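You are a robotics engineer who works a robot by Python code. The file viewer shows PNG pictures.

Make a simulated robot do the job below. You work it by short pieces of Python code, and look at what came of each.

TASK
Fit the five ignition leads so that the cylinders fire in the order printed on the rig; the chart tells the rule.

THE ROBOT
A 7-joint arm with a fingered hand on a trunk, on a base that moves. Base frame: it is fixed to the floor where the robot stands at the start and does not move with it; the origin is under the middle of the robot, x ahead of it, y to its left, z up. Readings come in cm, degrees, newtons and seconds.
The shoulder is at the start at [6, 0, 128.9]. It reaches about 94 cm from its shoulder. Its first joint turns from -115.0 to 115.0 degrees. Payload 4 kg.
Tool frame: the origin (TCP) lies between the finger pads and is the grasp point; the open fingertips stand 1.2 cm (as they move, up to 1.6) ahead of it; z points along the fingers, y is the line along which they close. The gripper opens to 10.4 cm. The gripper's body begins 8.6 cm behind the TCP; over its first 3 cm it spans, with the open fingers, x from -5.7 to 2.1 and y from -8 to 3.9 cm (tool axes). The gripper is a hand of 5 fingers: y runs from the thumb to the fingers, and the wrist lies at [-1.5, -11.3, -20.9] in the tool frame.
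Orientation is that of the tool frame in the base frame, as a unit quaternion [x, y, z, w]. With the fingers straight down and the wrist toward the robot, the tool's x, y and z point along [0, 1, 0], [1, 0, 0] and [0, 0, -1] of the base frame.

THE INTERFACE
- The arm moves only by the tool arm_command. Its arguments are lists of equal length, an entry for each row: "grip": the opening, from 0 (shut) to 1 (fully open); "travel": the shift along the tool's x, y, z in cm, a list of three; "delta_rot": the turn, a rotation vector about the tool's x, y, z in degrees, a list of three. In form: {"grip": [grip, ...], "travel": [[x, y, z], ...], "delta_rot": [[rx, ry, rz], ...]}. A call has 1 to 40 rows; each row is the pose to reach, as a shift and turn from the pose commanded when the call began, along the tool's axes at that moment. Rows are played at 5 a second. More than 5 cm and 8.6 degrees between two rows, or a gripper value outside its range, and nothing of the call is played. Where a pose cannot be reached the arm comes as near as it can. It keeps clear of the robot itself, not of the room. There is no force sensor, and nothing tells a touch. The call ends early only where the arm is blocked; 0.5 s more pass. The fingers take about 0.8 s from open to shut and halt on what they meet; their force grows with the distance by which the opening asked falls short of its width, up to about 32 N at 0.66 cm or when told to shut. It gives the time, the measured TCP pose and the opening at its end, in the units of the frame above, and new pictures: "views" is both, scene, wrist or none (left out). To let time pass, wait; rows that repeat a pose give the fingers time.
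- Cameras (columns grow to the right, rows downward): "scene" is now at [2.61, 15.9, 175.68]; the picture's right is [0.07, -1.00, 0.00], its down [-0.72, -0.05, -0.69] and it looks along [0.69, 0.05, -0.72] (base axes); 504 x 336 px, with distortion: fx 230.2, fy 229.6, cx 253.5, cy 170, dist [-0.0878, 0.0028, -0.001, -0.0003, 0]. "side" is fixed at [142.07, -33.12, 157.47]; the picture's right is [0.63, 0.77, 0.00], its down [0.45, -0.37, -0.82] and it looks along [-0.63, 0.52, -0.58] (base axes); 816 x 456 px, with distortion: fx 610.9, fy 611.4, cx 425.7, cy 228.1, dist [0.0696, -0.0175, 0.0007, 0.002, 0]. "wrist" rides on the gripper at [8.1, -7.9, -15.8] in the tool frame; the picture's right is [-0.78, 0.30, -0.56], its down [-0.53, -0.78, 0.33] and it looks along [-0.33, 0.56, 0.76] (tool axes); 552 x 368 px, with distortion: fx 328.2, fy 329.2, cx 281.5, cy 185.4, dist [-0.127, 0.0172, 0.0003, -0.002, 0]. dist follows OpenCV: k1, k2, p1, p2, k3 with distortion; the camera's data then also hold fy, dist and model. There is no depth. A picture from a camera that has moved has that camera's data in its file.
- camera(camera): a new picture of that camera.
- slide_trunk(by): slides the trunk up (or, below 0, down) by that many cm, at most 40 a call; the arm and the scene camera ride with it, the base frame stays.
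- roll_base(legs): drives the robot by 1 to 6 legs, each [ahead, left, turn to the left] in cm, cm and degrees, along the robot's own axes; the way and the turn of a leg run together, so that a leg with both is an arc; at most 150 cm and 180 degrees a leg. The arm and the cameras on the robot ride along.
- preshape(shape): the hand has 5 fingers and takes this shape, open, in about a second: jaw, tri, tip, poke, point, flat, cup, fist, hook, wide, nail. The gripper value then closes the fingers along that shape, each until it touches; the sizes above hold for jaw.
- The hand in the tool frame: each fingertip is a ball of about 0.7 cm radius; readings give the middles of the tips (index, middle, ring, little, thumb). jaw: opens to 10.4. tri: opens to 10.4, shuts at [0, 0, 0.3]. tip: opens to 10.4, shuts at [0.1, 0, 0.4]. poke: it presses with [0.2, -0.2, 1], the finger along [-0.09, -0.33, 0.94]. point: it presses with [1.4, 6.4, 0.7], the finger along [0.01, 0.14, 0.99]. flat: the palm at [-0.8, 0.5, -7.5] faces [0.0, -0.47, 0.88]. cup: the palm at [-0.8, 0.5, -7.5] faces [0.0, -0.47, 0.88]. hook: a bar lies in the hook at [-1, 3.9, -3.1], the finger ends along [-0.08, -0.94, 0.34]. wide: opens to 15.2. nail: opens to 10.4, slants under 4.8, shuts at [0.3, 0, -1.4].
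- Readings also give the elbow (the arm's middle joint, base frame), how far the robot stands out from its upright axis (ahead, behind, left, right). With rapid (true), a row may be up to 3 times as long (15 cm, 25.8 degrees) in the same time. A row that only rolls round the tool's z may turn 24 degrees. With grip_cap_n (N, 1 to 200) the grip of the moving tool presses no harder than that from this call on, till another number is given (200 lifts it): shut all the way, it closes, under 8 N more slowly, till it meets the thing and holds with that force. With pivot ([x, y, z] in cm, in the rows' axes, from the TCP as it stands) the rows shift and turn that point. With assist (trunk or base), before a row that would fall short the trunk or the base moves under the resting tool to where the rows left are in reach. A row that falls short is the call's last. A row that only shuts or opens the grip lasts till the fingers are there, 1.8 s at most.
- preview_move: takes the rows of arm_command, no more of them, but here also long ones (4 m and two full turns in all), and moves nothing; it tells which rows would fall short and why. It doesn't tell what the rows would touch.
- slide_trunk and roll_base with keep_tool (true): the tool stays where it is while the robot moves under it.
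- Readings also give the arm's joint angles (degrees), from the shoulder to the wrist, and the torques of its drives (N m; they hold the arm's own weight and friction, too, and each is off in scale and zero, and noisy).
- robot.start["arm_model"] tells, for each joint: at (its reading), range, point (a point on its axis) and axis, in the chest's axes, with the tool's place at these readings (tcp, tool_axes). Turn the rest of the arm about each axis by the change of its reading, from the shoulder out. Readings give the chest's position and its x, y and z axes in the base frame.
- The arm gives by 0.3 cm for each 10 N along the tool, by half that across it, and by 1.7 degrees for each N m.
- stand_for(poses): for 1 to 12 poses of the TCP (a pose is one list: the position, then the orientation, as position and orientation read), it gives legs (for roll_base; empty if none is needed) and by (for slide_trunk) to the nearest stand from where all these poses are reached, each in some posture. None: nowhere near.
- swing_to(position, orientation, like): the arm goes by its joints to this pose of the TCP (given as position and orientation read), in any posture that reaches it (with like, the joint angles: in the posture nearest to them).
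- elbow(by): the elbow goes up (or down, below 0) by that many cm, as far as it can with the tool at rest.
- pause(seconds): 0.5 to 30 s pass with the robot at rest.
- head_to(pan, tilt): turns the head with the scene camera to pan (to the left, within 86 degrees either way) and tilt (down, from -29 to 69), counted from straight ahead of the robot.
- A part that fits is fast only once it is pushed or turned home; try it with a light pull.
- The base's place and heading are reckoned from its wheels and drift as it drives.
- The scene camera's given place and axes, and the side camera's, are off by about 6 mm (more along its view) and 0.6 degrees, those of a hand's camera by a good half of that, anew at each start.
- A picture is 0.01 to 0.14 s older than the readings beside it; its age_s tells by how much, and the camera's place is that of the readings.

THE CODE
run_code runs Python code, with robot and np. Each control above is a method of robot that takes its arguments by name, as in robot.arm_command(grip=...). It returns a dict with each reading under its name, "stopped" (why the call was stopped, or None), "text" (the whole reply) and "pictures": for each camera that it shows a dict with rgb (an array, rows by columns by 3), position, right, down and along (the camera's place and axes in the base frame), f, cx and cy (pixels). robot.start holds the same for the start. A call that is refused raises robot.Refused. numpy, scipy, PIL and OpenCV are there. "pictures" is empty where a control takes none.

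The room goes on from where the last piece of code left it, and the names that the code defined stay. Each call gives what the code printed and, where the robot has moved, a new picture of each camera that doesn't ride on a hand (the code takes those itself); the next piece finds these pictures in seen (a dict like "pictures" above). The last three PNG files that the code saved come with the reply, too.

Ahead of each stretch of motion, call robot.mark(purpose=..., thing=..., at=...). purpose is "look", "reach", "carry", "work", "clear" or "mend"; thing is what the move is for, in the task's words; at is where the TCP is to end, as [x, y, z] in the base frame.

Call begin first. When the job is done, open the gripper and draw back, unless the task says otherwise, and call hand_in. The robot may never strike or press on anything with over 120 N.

Request:
begin()

```text
The code runs in /workdir/runs/start0.
t: 0.0
position: [42.67, -19.75, 111.46]
orientation: [0.707, 0.707, -0.001, -0.001]
gripper_width: 10.36
shape: jaw
fingertips: [[0.62, 5.86, 0.34], [-1.09, 5.96, 0.51], [-2.71, 5.83, -0.02], [-4.3, 5.72, -1.88], [0.0, -5.85, 0.13]]
joint angles: [20.0, 23.7, -22.8, 123.6, -94.0, -31.1, 65.0]
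joint torques: [0.71, -8.27, -0.76, -3.75, 0.29, -0.26, 0.02]
elbow: [19.3, -4.73, 160.96]
trunk travel left (down, up): [-86.9, 12.1]
robot x, y, heading: [0.07, 0.27, -0.1]
stands out: [50.2, 27.6, 27.6, 27.6]
chest position: [0.12, -0.03, 128.93]
chest axes: [[1.0, 0.0, -0.001], [0.0, 1.0, 0.0], [0.001, 0.0, 1.0]]
head pan, tilt: [4.1, 46.1]
at 0 s; pictures: scene, side
```

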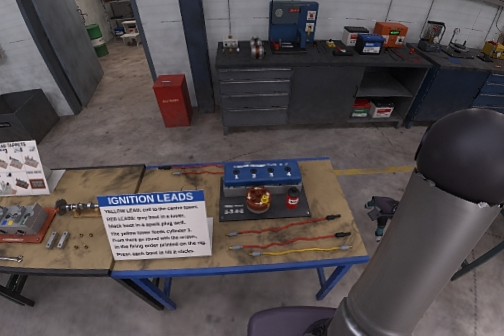

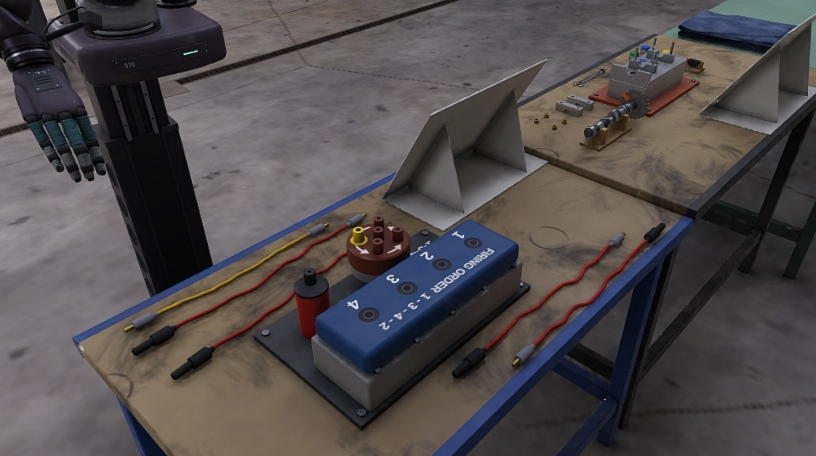

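```python
from PIL import Image
import cv2, os
print(robot.start.keys())
print(robot.start['arm_model'])
P=robot.start['pictures']
for k,v in P.items():
    print(k,{a:b for a,b in v.items() if a!='rgb'})
def crop(p,box,s,name):
    im=Image.fromarray(p['rgb']).crop(box)
    im=im.resize((int(im.width*s),int(im.height*s)),Image.LANCZOS); im.save(name); return name
crop(P['scene'],(90,140,370,280),5,'a.png')
crop(P['side'],(100,180,680,440),2.6,'b.png')
w=robot.camera(camera='wrist')
print(w.keys())
Image.fromarray(w['pictures']['wrist']['rgb']).resize((1104,736),Image.LANCZOS).save('c.png')
```

```text
dict_keys(['stopped', 'text', 't', 'position', 'orientation', 'gripper_width', 'shape', 'fingertips', 'joint angles', 'joint torques', 'elbow', 'trunk travel left (down, up)', 'robot x, y, heading', 'stands out', 'chest position', 'chest axes', 'head pan, tilt', 'pictures', 'arm_model'])
{'at': [19.99, 23.72, -22.84, 123.58, -94.02, -31.1, 65.03], 'range': [[-112.0, 112.0], [-18.0, 155.0], [-147.0, 147.0], [2.0, 152.0], [-164.0, 164.0], [-115.0, 115.0], [-172.0, 172.0]], 'point': [[5.88, 0.0, -9.98], [5.87, -0.01, 0.02], [9.83, -1.45, 9.63], [19.06, -4.82, 32.08], [22.89, -10.06, 22.95], [31.03, -21.2, 3.56], [35.25, -21.2, -2.03]], 'axis': [[0.001, 0.0, -1.0], [0.3418, 0.9398, 0.0004], [0.377, -0.1375, 0.9159], [0.6491, 0.7446, -0.1554], [0.3419, -0.4681, -0.8149], [-0.7234, 0.4224, -0.5462], [0.6026, 0.0001, -0.798]], 'slides': [False, False, False, False, False, False, False], 'tcp': [42.4, -19.7, -17.36], 'tool_axes': [[0.0001, 1.0, 0.0003], [1.0, -0.0001, 0.001], [0.001, 0.0003, -1.0]]}
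scene {'position': array([  2.61,  15.9 , 175.68]), 'right': array([ 0.0719, -0.9974,  0.    ]), 'down': array([-0.7189, -0.0518, -0.6932]), 'along': array([ 0.6914,  0.0499, -0.7208]), 'f': 230.2, 'cx': 253.5, 'cy': 170.0, 'fy': 229.6, 'dist': array([-0.0878,  0.0028, -0.001 , -0.0003,  0.    ]), 'model': 'radial', 'age_s': 0.046}
wrist {'position': array([ 34.87, -11.39, 127.25]), 'right': array([ 0.2951, -0.7769,  0.5563]), 'down': array([-0.7776, -0.5336, -0.3326]), 'along': array([ 0.5552, -0.3344, -0.7615]), 'f': 328.2, 'cx': 281.5, 'cy': 185.4, 'fy': 329.2, 'dist': array([-0.127 ,  0.0172,  0.0003, -0.002 ,  0.    ]), 'model': 'radial', 'age_s': 0.015}
side {'position': array([142.07, -33.12, 157.47]), 'right': array([0.634 , 0.7733, 0.    ]), 'down': array([ 0.4464, -0.366 , -0.8165]), 'along': array([-0.6315,  0.5177, -0.5773]), 'f': 610.9, 'cx': 425.7, 'cy': 228.1, 'fy': 611.4, 'dist': array([ 0.0696, -0.0175,  0.0007,  0.002 ,  0.    ]), 'model': 'radial', 'age_s': 0.089}
dict_keys(['stopped', 'text', 'taken', 'pictures'])
at 0 s; pictures: a.png, b.png, c.png
```

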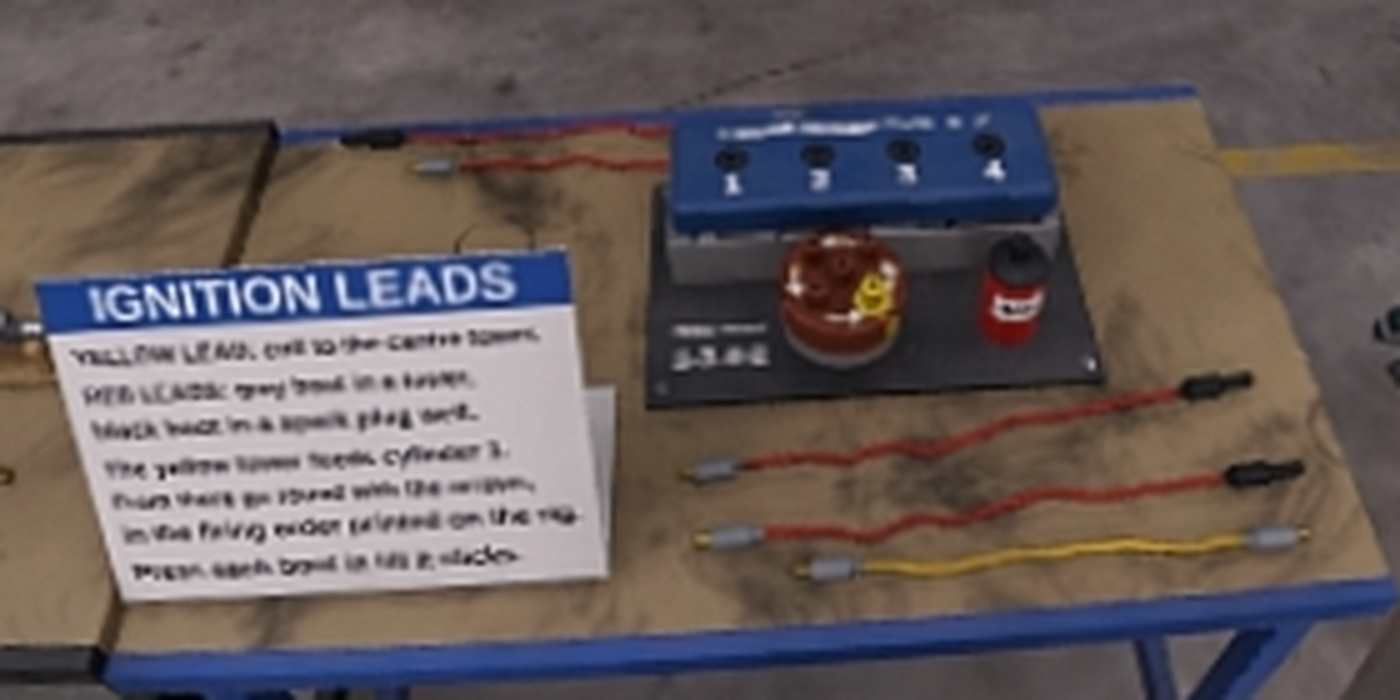

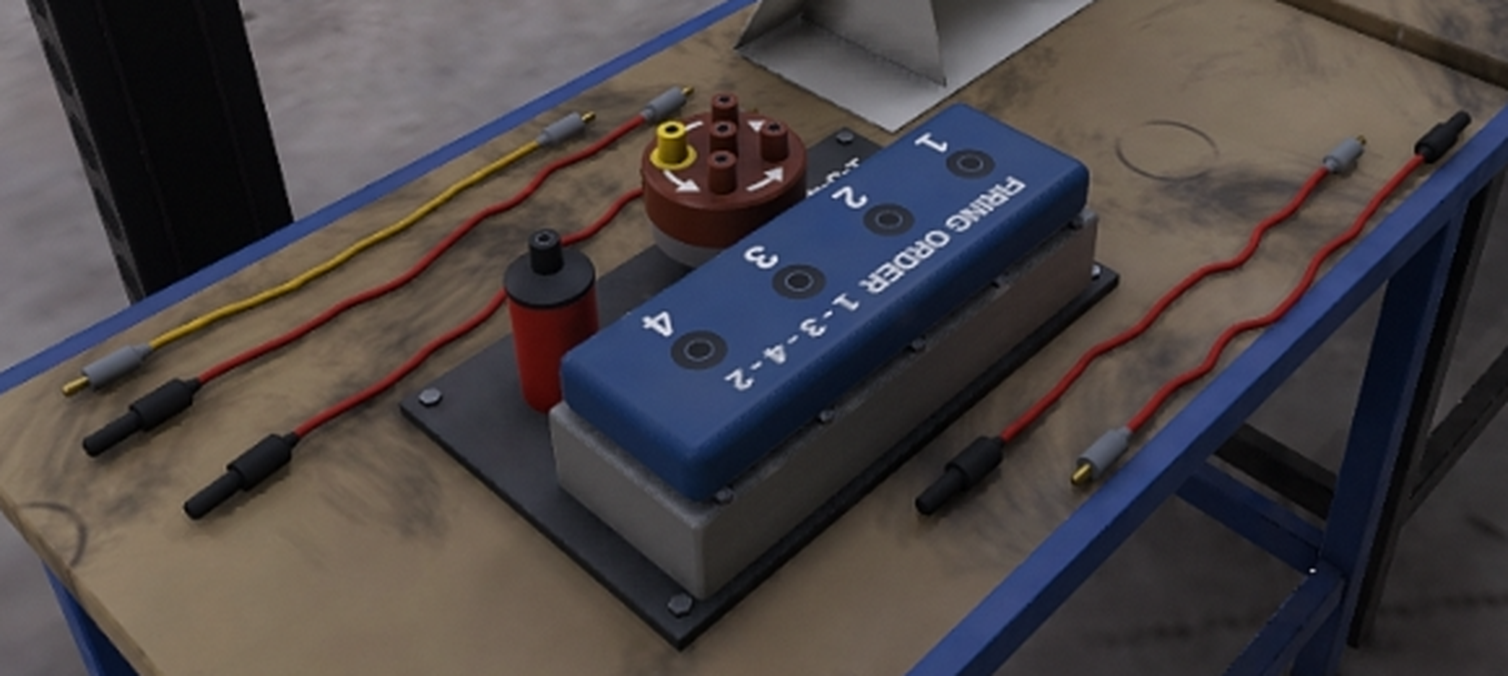

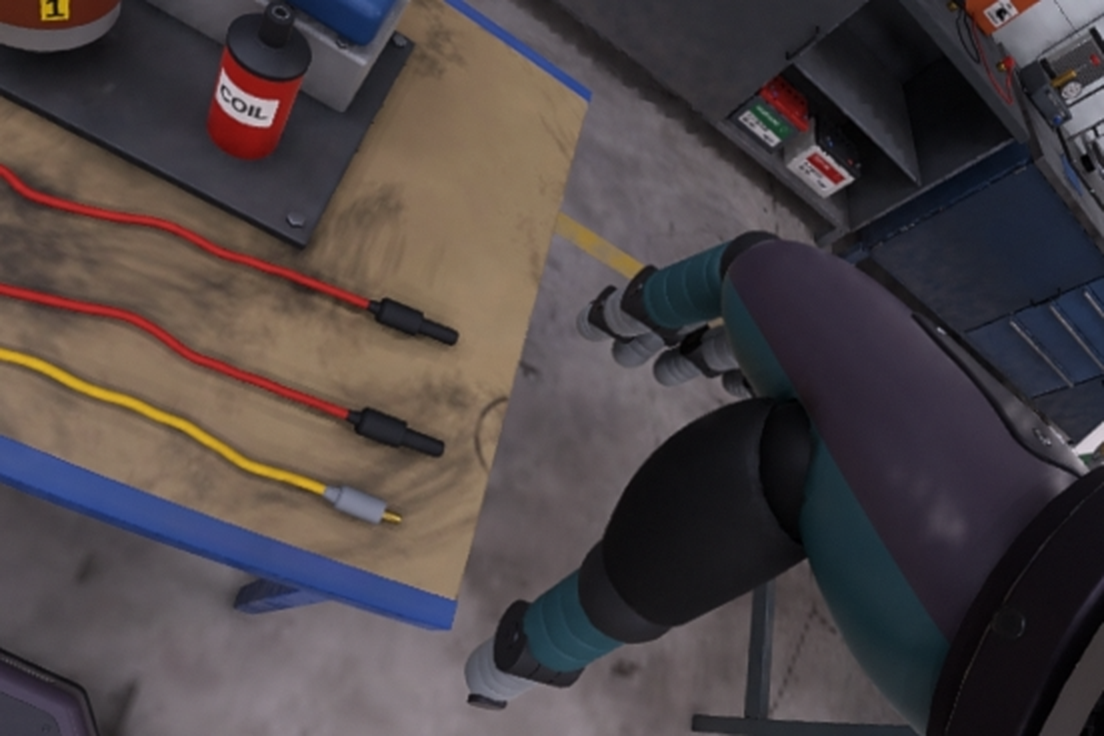

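```python
from scipy.spatial.transform import Rotation as Rot
from scipy.optimize import least_squares
def snap(cam,n=6):
    ps=[robot.camera(camera=cam)['pictures'][cam] for _ in range(n)]
    p=dict(ps[-1]); p['rgb']=np.clip(np.mean([q['rgb'].astype(float) for q in ps],0)+.5,0,255).astype(np.uint8); return p
S0=snap('scene',10); D0=snap('side',10); W0=snap('wrist',10)
def Kof(p): return np.array([[p['f'],0,p['cx']],[0,p['fy'],p['cy']],[0,0,1.]])
def Rof(p):
    M=np.array([p['right'],p['down'],p['along']]); u,s,vt=np.linalg.svd(M); return u@vt
def ray(p,uv):
    n=cv2.undistortPointsIter(np.array(uv,float).reshape(-1,1,2),Kof(p),np.array(p['dist']),None,None,(3,100,1e-9)).reshape(-1,2)
    d=np.c_[n,np.ones(len(n))]@Rof(p); d/=np.linalg.norm(d,axis=1)[:,None]
    return d[0] if np.ndim(uv)==1 else d
def proj(p,X):
    X=np.array(X,float); Xc=(X.reshape(-1,3)-p['position'])@Rof(p).T
    uv,_=cv2.projectPoints(Xc,np.zeros(3),np.zeros(3),Kof(p),np.array(p['dist'])); uv=uv.reshape(-1,2)
    return uv[0] if X.ndim==1 else uv
def onz(p,uv,z):
    d=ray(p,uv); return p['position']+d*((z-p['position'][2])/d[...,2])[...,None]
def tri(obs):
    A=np.zeros((3,3));b=np.zeros(3)
    for p,uv in obs:
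        d=ray(p,uv);M=np.eye(3)-np.outer(d,d);A+=M;b+=M@p['position']
    X=np.linalg.solve(A,b); return X,[np.round(proj(p,X)-uv,1) for p,uv in obs]
from PIL import ImageDraw
def zoom(p,box,s,name,grid=10,pts=None,gain=1.0,gamma=1.0):
    x0,y0,x1,y1=[int(v) for v in box]
    a=np.clip(255*(p['rgb'].astype(float)/255)**gamma*gain,0,255).astype(np.uint8)
    im=Image.fromarray(a).crop((x0,y0,x1,y1)); im=im.resize((int(im.width*s),int(im.height*s)),Image.BICUBIC)
    d=ImageDraw.Draw(im)
    if grid:
        for x in range((x0//grid+1)*grid,x1,grid):
            X=(x-x0+.5)*s; d.line([X,0,X,8],fill=(0,255,0)); d.text((X+2,8),str(x),fill=(0,255,0))
            for y in range((y0//grid+1)*grid,y1,grid):
                Y=(y-y0+.5)*s; d.point([(X,Y),(X+1,Y),(X,Y+1),(X-1,Y),(X,Y-1)],fill=(0,255,0))
        for y in range((y0//grid+1)*grid,y1,grid):
            Y=(y-y0+.5)*s; d.line([0,Y,8,Y],fill=(0,255,0)); d.text((10,Y-5),str(y),fill=(0,255,0))
    if pts is not None:
        for u,v in np.array(pts).reshape(-1,2):
            X=(u-x0+.5)*s;Y=(v-y0+.5)*s; d.ellipse([X-2,Y-2,X+2,Y+2],outline=(0,255,255))
    if name: im.save(name)
    return im
zoom(S0,(92,185,217,265),10,'a.png',grid=0)
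zoom(S0,(210,150,360,265),9,'b.png',gamma=.8)
zoom(D0,(280,200,440,340),8,'c.png',gamma=.8)
```

```text
at 0 s; pictures: a.png, b.png, c.png
```

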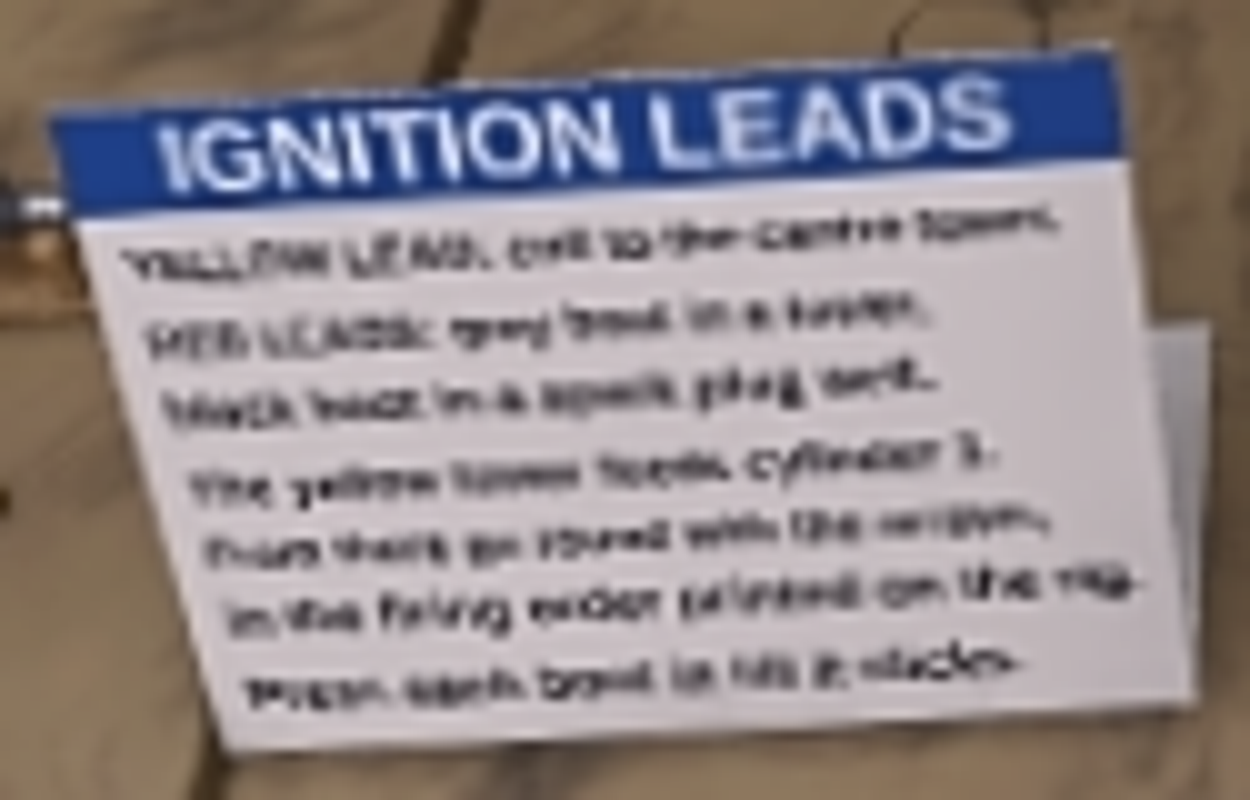

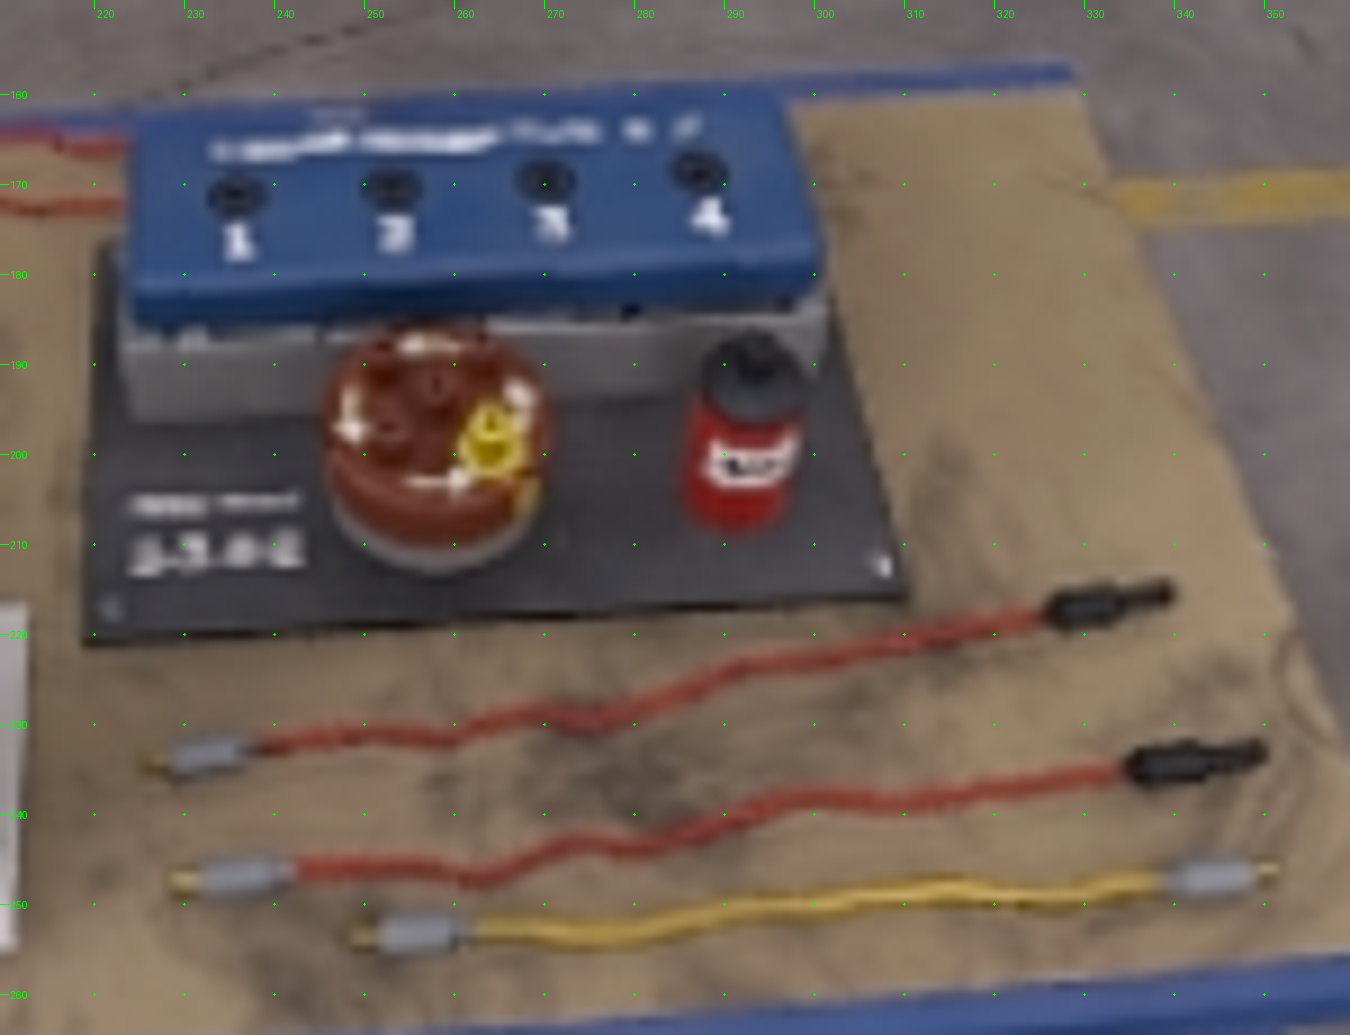

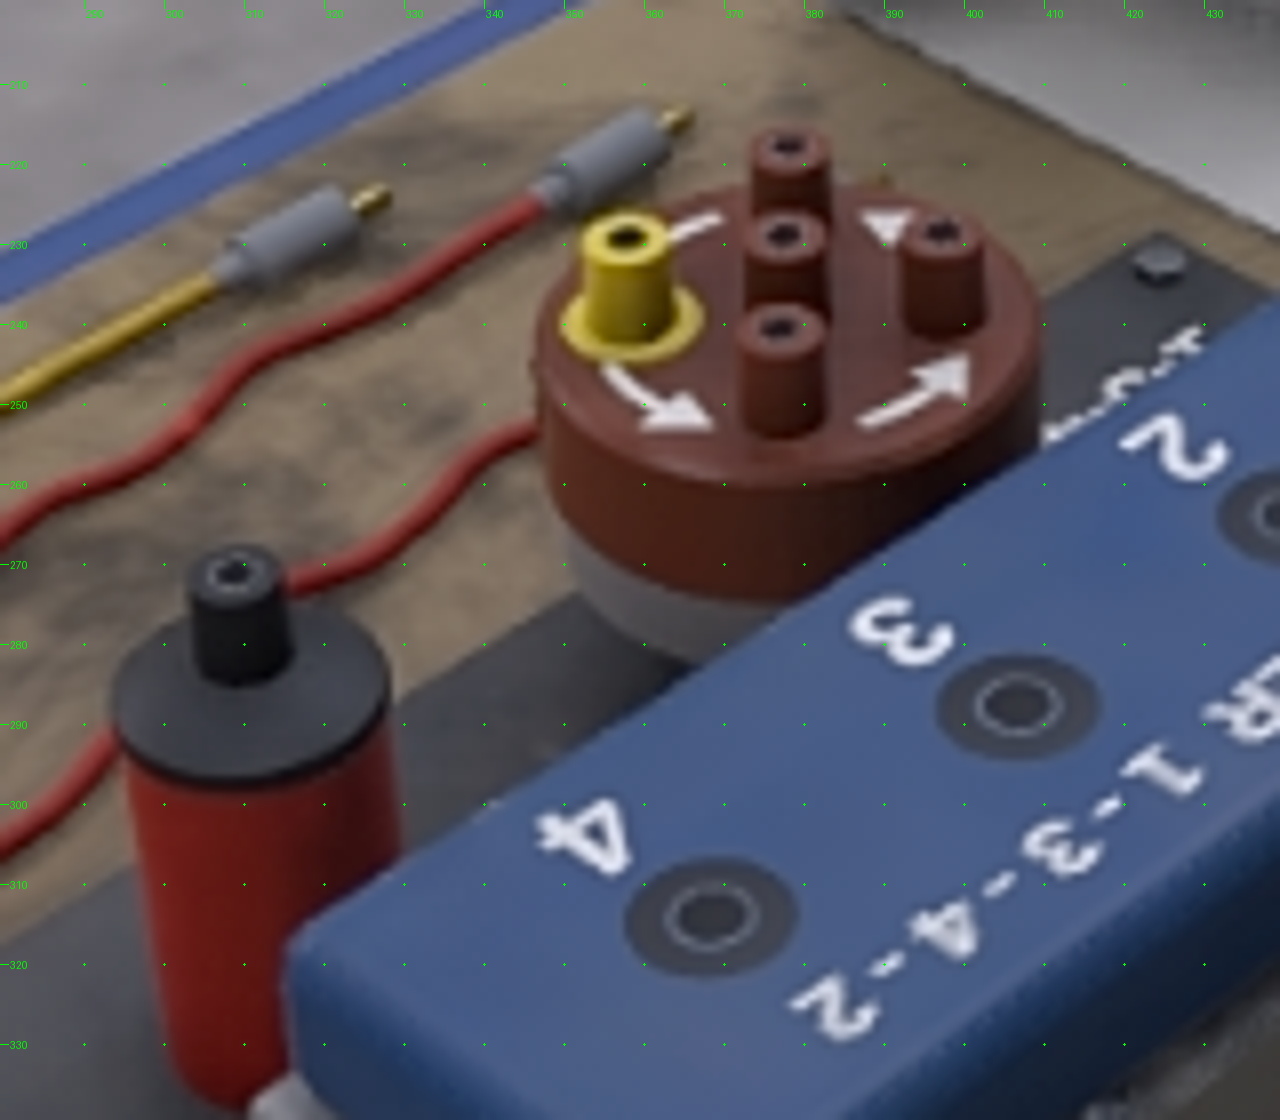

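```python
zoom(D0,(110,290,290,400),8,'a.png',gamma=.8)
zoom(D0,(430,200,690,400),5.5,'b.png',gamma=.8)
zoom(W0,(0,0,300,290),4.5,'c.png',gamma=.8)
```

```text
at 0 s; pictures: a.png, b.png, c.png
```

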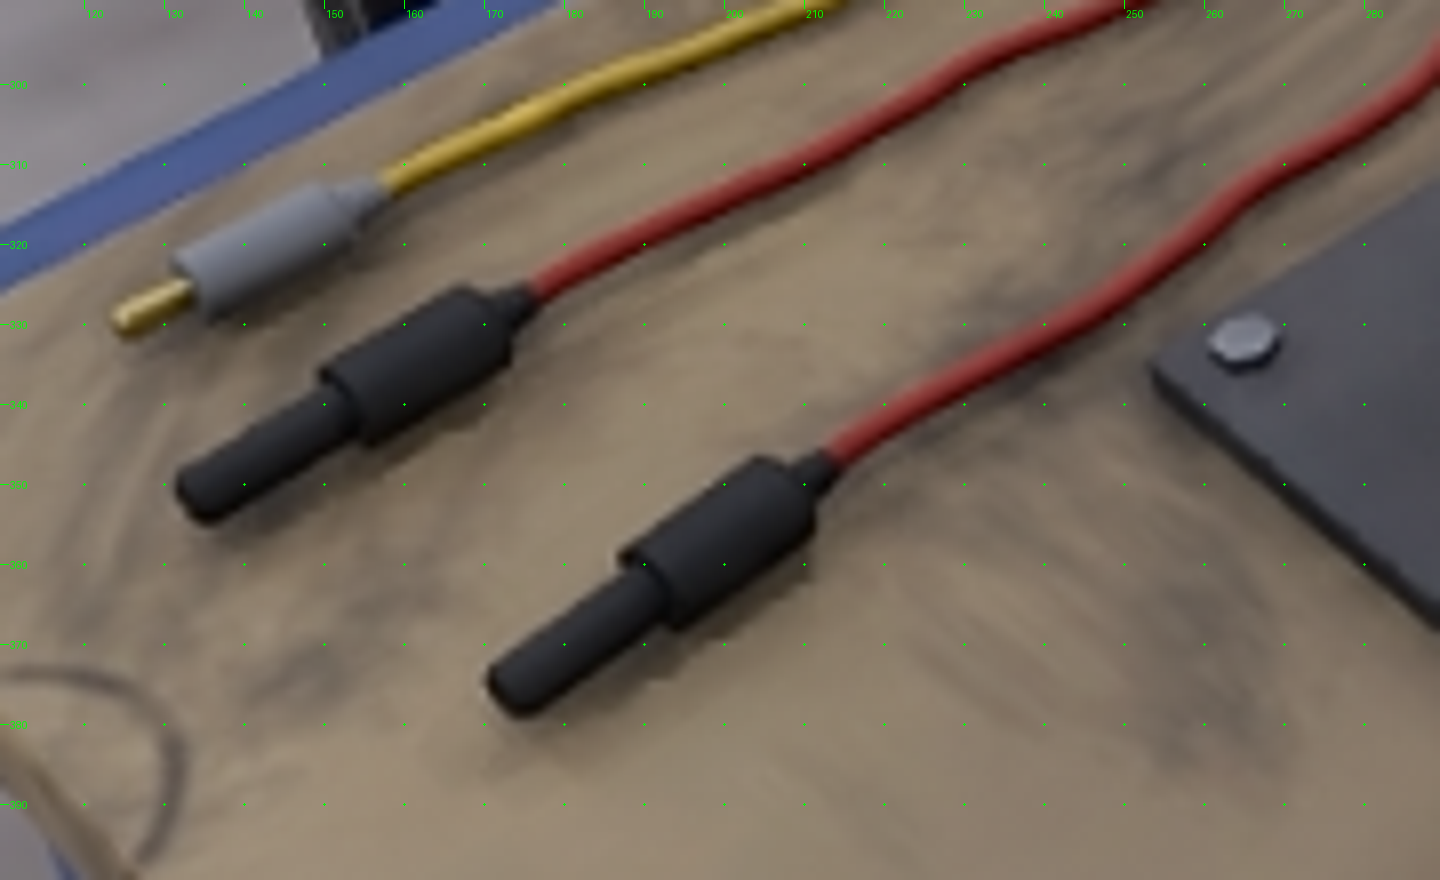

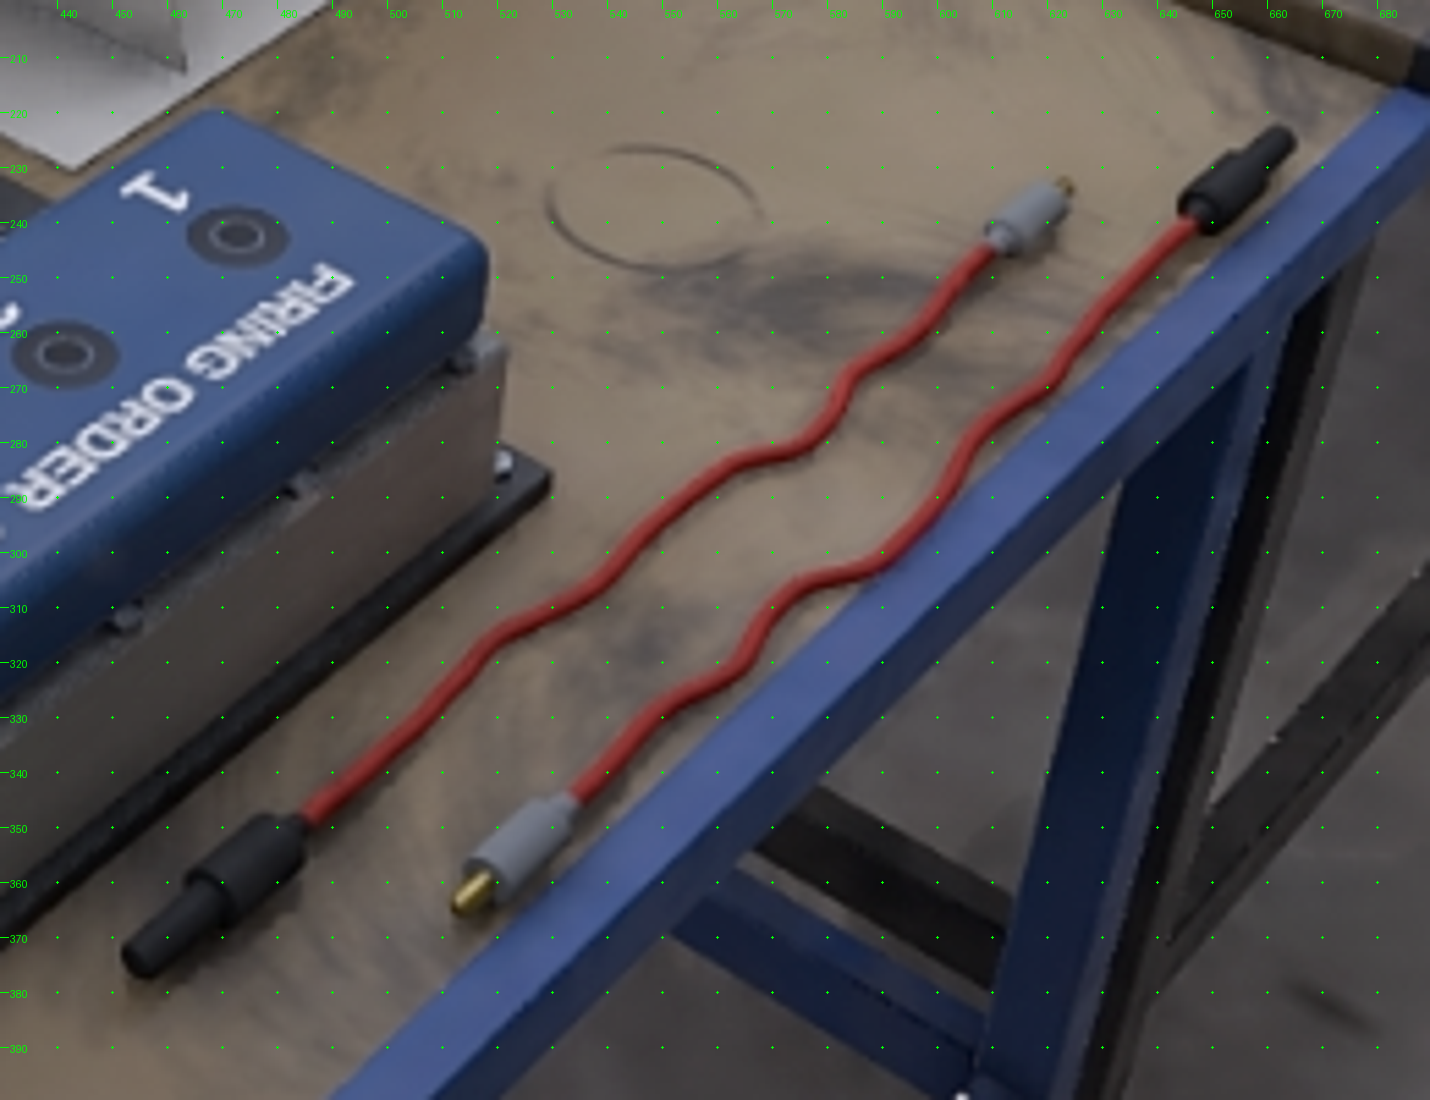

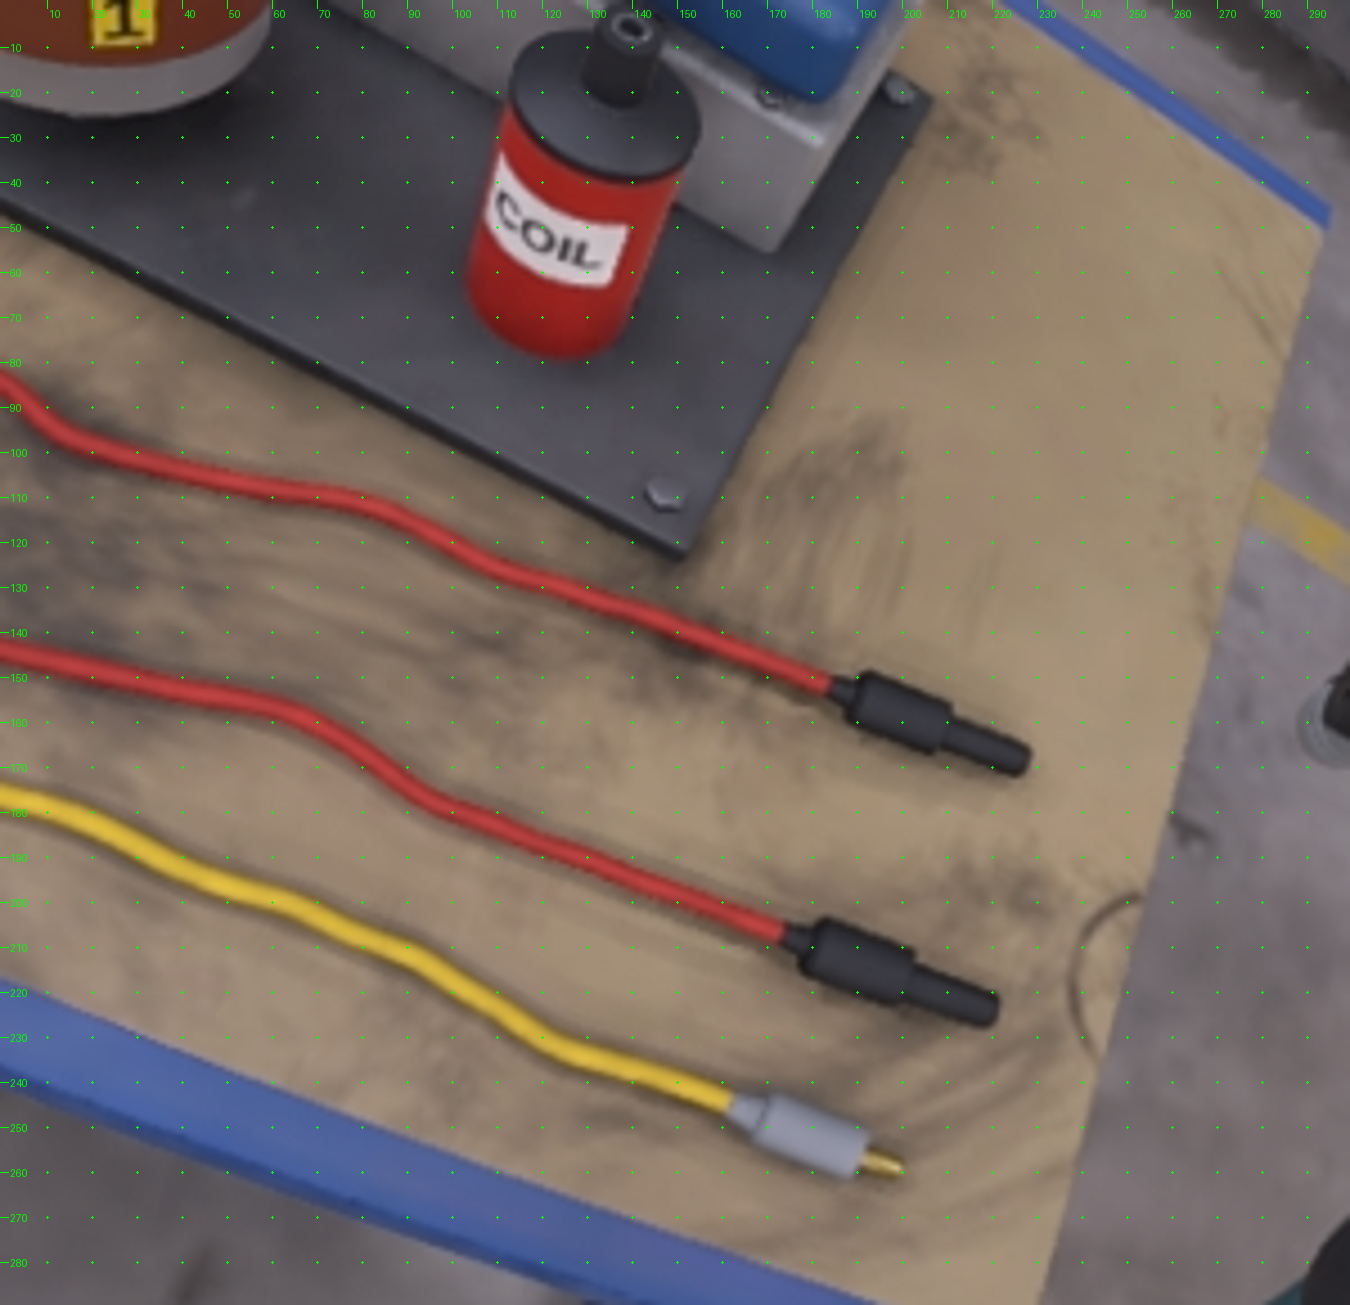

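```python
def uz(x0,y0,s): return lambda X,Y: np.array([x0+X/s-.5,y0+Y/s-.5])
s_=uz(210,150,9); d1=uz(280,200,8); d2=uz(110,290,8); d3=uz(430,200,5.5); w_=uz(0,0,4.5)
F={
'w1':[(S0,s_(237,195)),(D0,d3(238,236))],
'w2':[(S0,s_(393,188)),(D0,d3(65,355))],
'w3':[(S0,s_(546,180)),(D0,d1(1018,705))],
'w4':[(S0,s_(698,172)),(D0,d1(711,916))],
'coil':[(D0,d1(234,573)),(W0,w_(631,27))],
'tY':[(S0,s_(492,424)),(D0,d1(626,237))],
'tC':[(S0,s_(437,384)),(D0,d1(784,236))],
't2':[(S0,s_(390,427)),(D0,d1(790,146))],
'boltNR':[(S0,s_(882,566)),(D0,d2(1244,338)),(W0,w_(665,493))],
'boltNL':[(S0,s_(112,608)),(D0,d1(1160,262))],
'Ytip_r':[(S0,s_(1281,868)),(D0,d2(116,324)),(W0,w_(902,1168))],
'Yneck_r':[(S0,s_(1158,882)),(D0,d2(383,188)),(W0,w_(731,1106))],
'Btip':[(S0,s_(1268,751)),(D0,d2(190,503)),(W0,w_(997,1012))],
'Bneck':[(S0,s_(1122,771)),(D0,d2(533,295)),(W0,w_(785,934))],
'Atip':[(S0,s_(1176,592)),(D0,d2(503,697)),(W0,w_(1029,762))],
'Aneck':[(S0,s_(1042,616)),(D0,d2(832,461)),(W0,w_(831,686))],
'Ytip_l':[(S0,s_(349,937)),(D0,d1(389,194))],
'Yneck_l':[(S0,s_(474,929)),(D0,d1(217,281))],
'Bgtip':[(S0,s_(168,883)),(D0,d1(692,114))],
'Bgneck':[(S0,s_(295,870)),(D0,d1(537,201))],
}
X0={}
for k,o in F.items():
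    X,r=tri(o); X0[k]=X; print(k,X.round(2),r)
```

```text
w1 [79.98 29.57 92.85] [array([1.4, 1. ]), array([ 4.1, -2.5])]
w2 [81.2  21.09 92.88] [array([1.3, 0.9]), array([ 4. , -2.2])]
w3 [82.43 12.69 92.97] [array([1.3, 0.7]), array([ 4.2, -2. ])]
w4 [83.67  4.27 93.05] [array([1.2, 0.6]), array([ 4.2, -1.7])]
coil [69.86  1.68 94.08] [array([ 1.7, -1.5]), array([1.8, 2.5])]
tY [64.81 15.08 93.7 ] [array([1.3, 0.7]), array([ 3.2, -1.4])]
tC [67.05 17.9  93.74] [array([1.3, 0.8]), array([ 3.4, -1.6])]
t2 [64.2  20.08 93.74] [array([1.3, 0.7]), array([ 3.2, -1.5])]
boltNR [65.68 -5.81 81.84] [array([0.3, 0.6]), array([ 2.6, -1.2]), array([2.5, 0.3])]
boltNL [60.2  34.46 81.74] [array([1.2, 0.8]), array([ 2.9, -1.6])]
Ytip_r [ 49.42 -24.05  81.38] [array([-0. ,  0.7]), array([ 2.6, -0.7]), array([ 3.3, -0. ])]
Yneck_r [ 48.55 -18.12  81.15] [array([0.5, 0.6]), array([ 2.7, -0.7]), array([ 2.2, -0.3])]
Btip [ 55.81 -24.65  81.46] [array([-0. ,  0.6]), array([ 2.2, -0.6]), array([ 2.7, -0.3])]
Bneck [ 54.3  -16.99  81.47] [array([0.2, 0.7]), array([ 2.1, -0.7]), array([ 2.6, -0.4])]
Atip [ 65.12 -21.63  81.52] [array([0.2, 0.7]), array([ 2.6, -0.7]), array([ 2.4, -0.4])]
Aneck [ 63.17 -14.08  81.53] [array([0.1, 0.8]), array([ 2.2, -0.9]), array([ 2.6, -0.5])]
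Ytip_l [43.57 20.6  80.93] [array([1.1, 0.6]), array([ 2.3, -0.8])]
Yneck_l [44.35 14.75 81.08] [array([1.1, 0.5]), array([ 2.3, -0.7])]
Bgtip [45.54 29.43 80.94] [array([1.3, 0.8]), array([ 2.7, -1.2])]
Bgneck [46.65 23.45 81.14] [array([1.2, 0.6]), array([ 2.5, -1. ])]
at 0 s; pictures: none, as the robot has not moved
```

```python
import time
robot.mark(purpose='reach',thing='yellow lead, grey boot',at=[44,18,81.2])
r=robot.preshape(shape='tip')
print(r['text'])
D1=snap('side',6); W1=snap('wrist',6); S1=snap('scene',6)
zoom(D1,(0,0,200,200),5,'a.png',gamma=.7)
zoom(W1,(0,0,552,368),2.4,'b.png',grid=50,gamma=.8)
zoom(S1,(340,170,440,260),9,'c.png',gamma=.7)
```

```text
t: 0.9
position: [42.68, -19.76, 111.45]
orientation: [0.707, 0.707, -0.001, -0.001]
gripper_width: 10.33
shape: tip
fingertips: [[0.12, 5.77, 0.3], [-0.82, -0.46, -4.19], [-2.45, -0.81, -4.94], [-3.63, -0.92, -5.47], [0.0, -5.85, 0.13]]
joint angles: [19.9, 23.7, -22.8, 123.5, -94.1, -31.1, 65.1]
joint torques: [0.62, -7.72, -0.86, -3.69, 0.28, -0.24, -0.03]
elbow: [19.3, -4.73, 160.96]
trunk travel left (down, up): [-86.9, 12.1]
robot x, y, heading: [0.07, 0.27, -0.1]
stands out: [49.3, 27.6, 27.6, 27.6]
chest position: [0.12, -0.04, 128.93]
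chest axes: [[1.0, 0.0, -0.001], [0.0, 1.0, 0.0], [0.001, 0.0, 1.0]]
head pan, tilt: [4.1, 46.1]
at 1 s; pictures: scene, side, a.png, b.png, c.png
```

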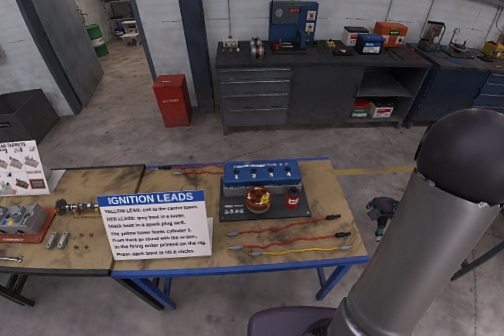

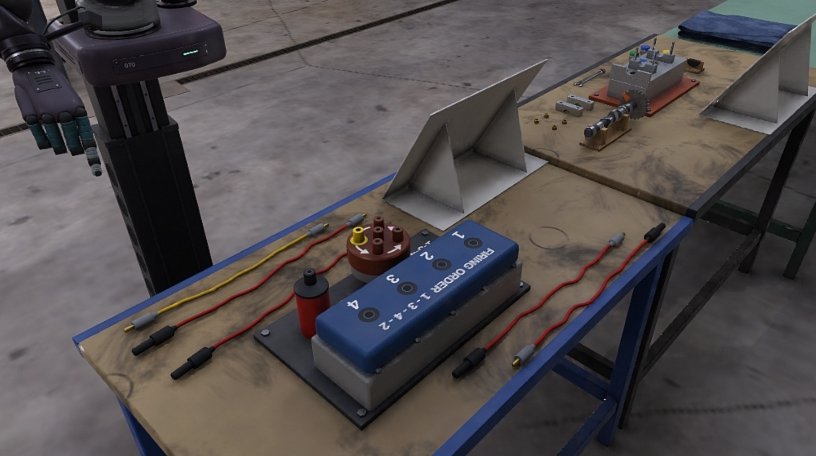

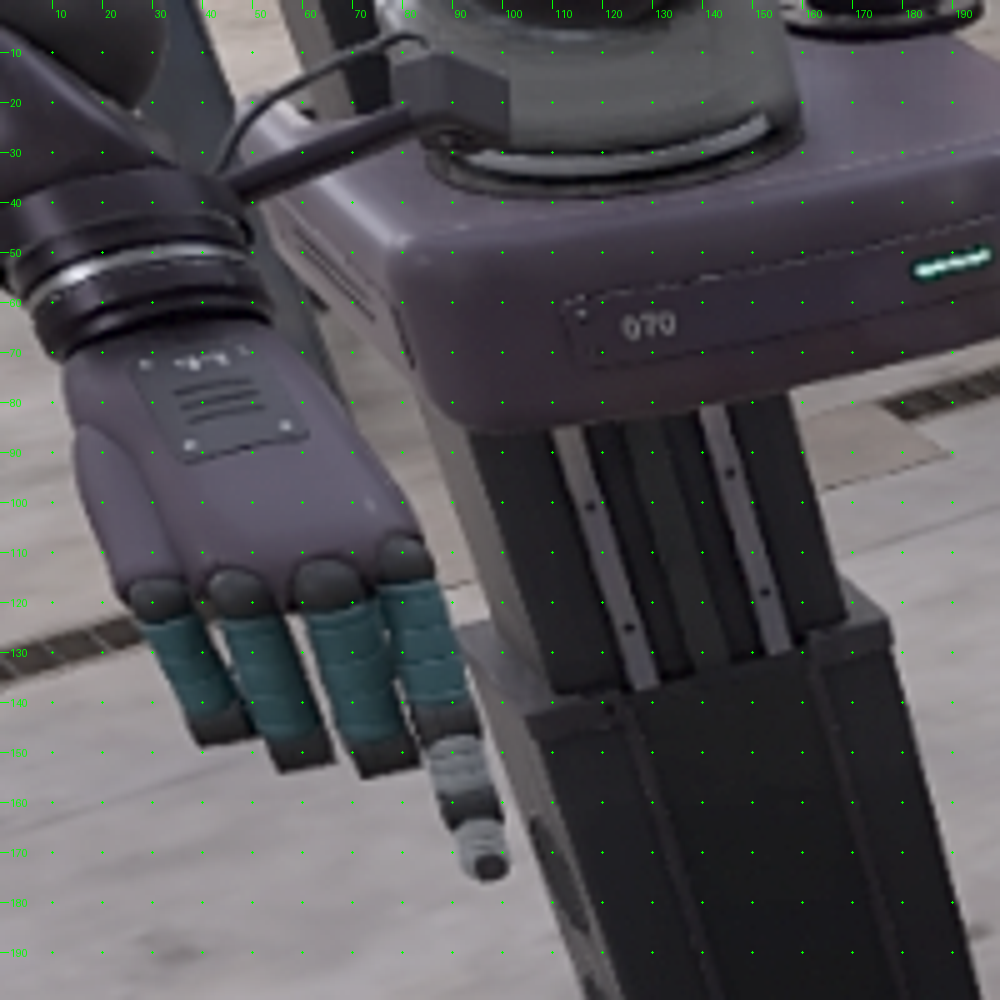

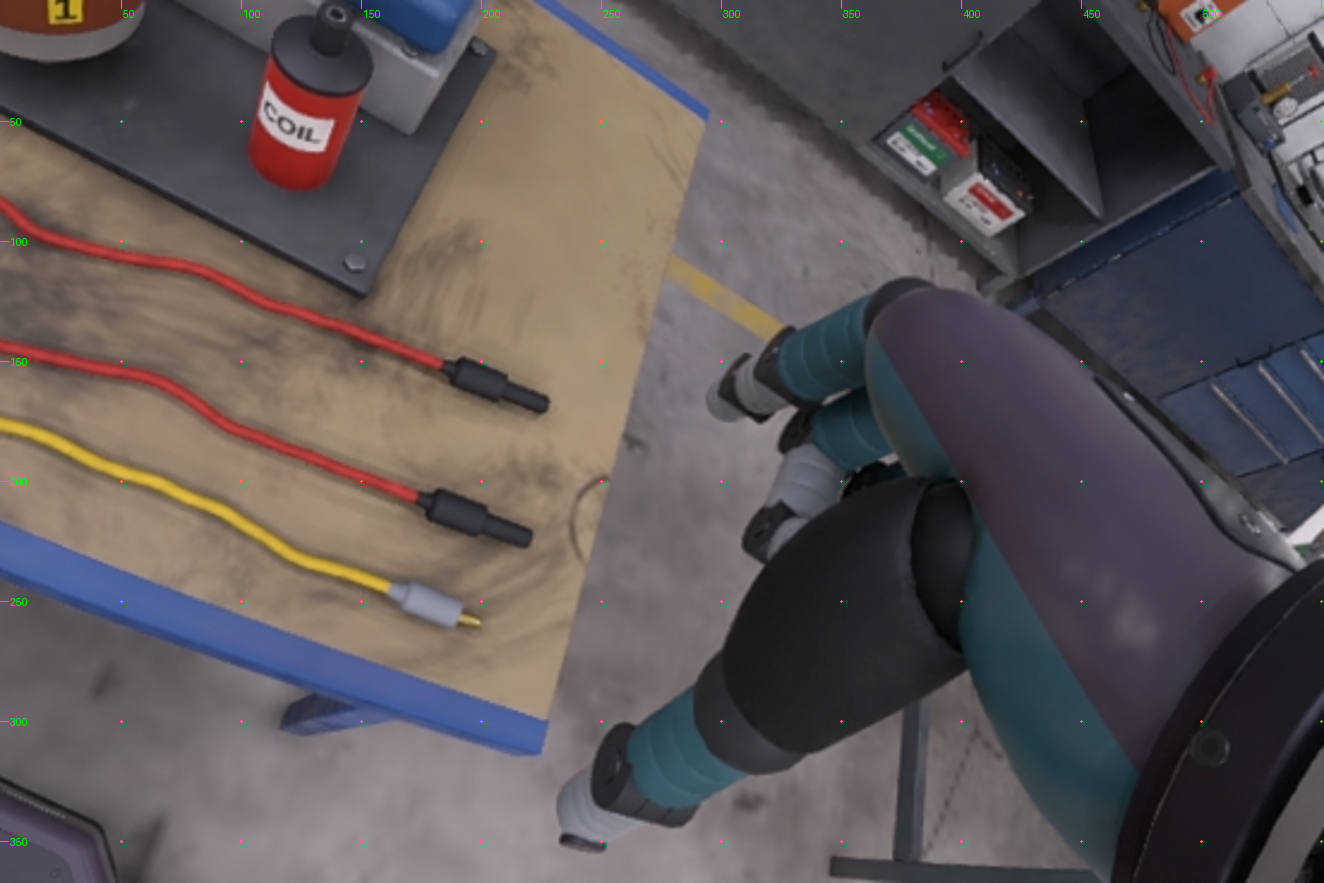

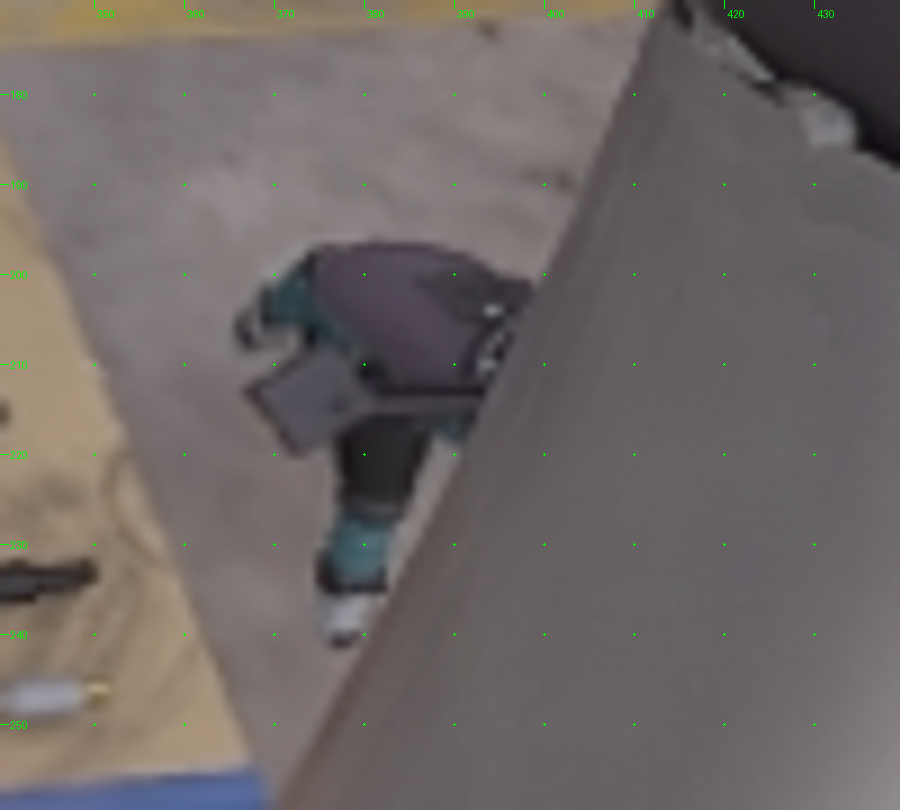

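```python
AM=robot.start['arm_model']
q0=np.array(AM['at']); QR=np.array(AM['range']); JP=np.array(AM['point']); JA=np.array(AM['axis']); JA/=np.linalg.norm(JA,axis=1)[:,None]
T0p=np.array(AM['tcp']); T0R=Rot.from_matrix(np.array(AM['tool_axes']).T).as_matrix()
def fk(q,full=False):
    R=np.eye(3);t=np.zeros(3);pts=[];axs=[]
    for i in range(7):
        pts.append(R@JP[i]+t);axs.append(R@JA[i])
        Ri=Rot.from_rotvec(JA[i]*np.radians(q[i]-q0[i])).as_matrix()
        t=t+R@(JP[i]-Ri@JP[i]);R=R@Ri
    if full: return R@T0p+t,R@T0R,np.array(pts),np.array(axs)
    return R@T0p+t,R@T0R
def ik(p,R,qs,chest=np.array([.12,-.03,128.93]),hd=0,it=80,wn=0.0):
    Rc=Rot.from_euler('z',hd,degrees=True).as_matrix()
    p=Rc.T@(np.array(p)-chest);R=Rc.T@R;q=np.array(qs,float)
    for k in range(it):
        pp,RR,pts,axs=fk(q,True)
        e=np.r_[p-pp,20*Rot.from_matrix(R@RR.T).as_rotvec()]
        if np.linalg.norm(e)<.01 and (wn==0 or k>it//2):break
        J=np.r_[np.cross(axs,pp-pts).T,20*axs.T]
        Ji=J.T@np.linalg.inv(J@J.T+1.0*np.eye(6))
        dq=Ji@e
        if wn and k<=it//2:
            u=(q-QR.mean(1))/(np.ptp(QR,axis=1)/2); dq+=(np.eye(7)-Ji@J)@(-wn*u**3)
        m=np.abs(dq).max()
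        if m>.3:dq*=.3/m
        q=np.clip(q+np.degrees(dq),QR[:,0]+1,QR[:,1]-1)
    pp,RR,pts,axs=fk(q,True)
    e=np.r_[p-pp,20*Rot.from_matrix(R@RR.T).as_rotvec()]
    return q,np.linalg.norm(e),pts@Rc.T+chest
def unit(v): v=np.array(v,float); return v/np.linalg.norm(v)
def hdir(a): return np.array([np.cos(np.radians(a)),np.sin(np.radians(a)),0])
DN=np.array([0,0,-1.])
def Rpick(az,beta,s):
    # pin points along azimuth az; tool z leans beta toward the pin; s=+1: pin on the index side
    h=hdir(az);b=np.radians(beta)
    z=np.sin(b)*h+np.cos(b)*DN; x=s*(np.cos(b)*h-np.sin(b)*DN)
    return np.c_[x,np.cross(z,x),z]
def Rins(az,beta,s):
    h=hdir(az);a=np.radians(90-beta)
    z=np.sin(a)*h+np.cos(a)*DN; x=s*(-np.cos(a)*h+np.sin(a)*DN)
    return np.c_[x,np.cross(z,x),z]
ZT=80.4
for nm,uv in dict(Cbt=d3(135,962),Cbn=d3(305,820),Cgn=d3(990,250),Cgt=d3(1072,183),Dgt=d3(458,908),Dgn=d3(575,800),Dbn=d3(1194,216),Dbt=d3(1285,135)).items():
    print(nm,onz(D0,uv,81.3).round(1))
for nm,uv in dict(Agt=s_(141,768),Agn=s_(262,745)).items(): print(nm,onz(S0,uv,81.1).round(1))
for nm,uv in dict(NR=(368,258),NL=(111,273),FR=(329,157),FL=(146,166)).items(): print('table',nm,onz(S0,uv,80.3).round(1))
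print('chart top R',tri([(S0,(203,189)),(D0,(430,114))]),'top L',tri([(S0,(97,196)),(D0,(547,59))]))
print('chart bot R',tri([(S0,(211.5,255)),(D0,(383,200))]))
zoom(S0,(90,240,400,336),4.5,'a.png',grid=20,gamma=.6)
zoom(D0,(0,0,300,320),3.5,'b.png',grid=20,gamma=.6)
zoom(D0,(480,150,816,456),3.5,'c.png',grid=20,gamma=.6)
```

```text
Cbt [93.1 12.9 81.3]
Cbn [92.2 20.6 81.3]
Cgn [87.4 60.7 81.3]
Cgt [86.7 66.7 81.3]
Dgt [97.6 21.7 81.3]
Dgn [96.8 27.7 81.3]
Dbn [90.9 68.4 81.3]
Dbt [90.  75.7 81.3]
Agt [51.8 32.3 81.1]
Agn [53.5 26.4 81.1]
table NR [ 44.9 -30.6  80.3]
table NL [30.  77.6 80.3]
table FR [108.5 -23.   80.3]
table FL [92.8 86.7 80.3]
chart top R (array([ 56.69265715,  38.74148858, 106.59792582]), [array([1.5, 1.2]), array([ 3.1, -2.2])]) top L (array([ 50.02874192,  80.18930317, 106.20260798]), [array([1.3, 1.3]), array([ 2. , -2.3])])
chart bot R (array([42.08661379, 36.41532331, 79.99809548]), [array([1. , 0.6]), array([ 1.9, -0.9])])
at 1 s; pictures: a.png, b.png, c.png
```

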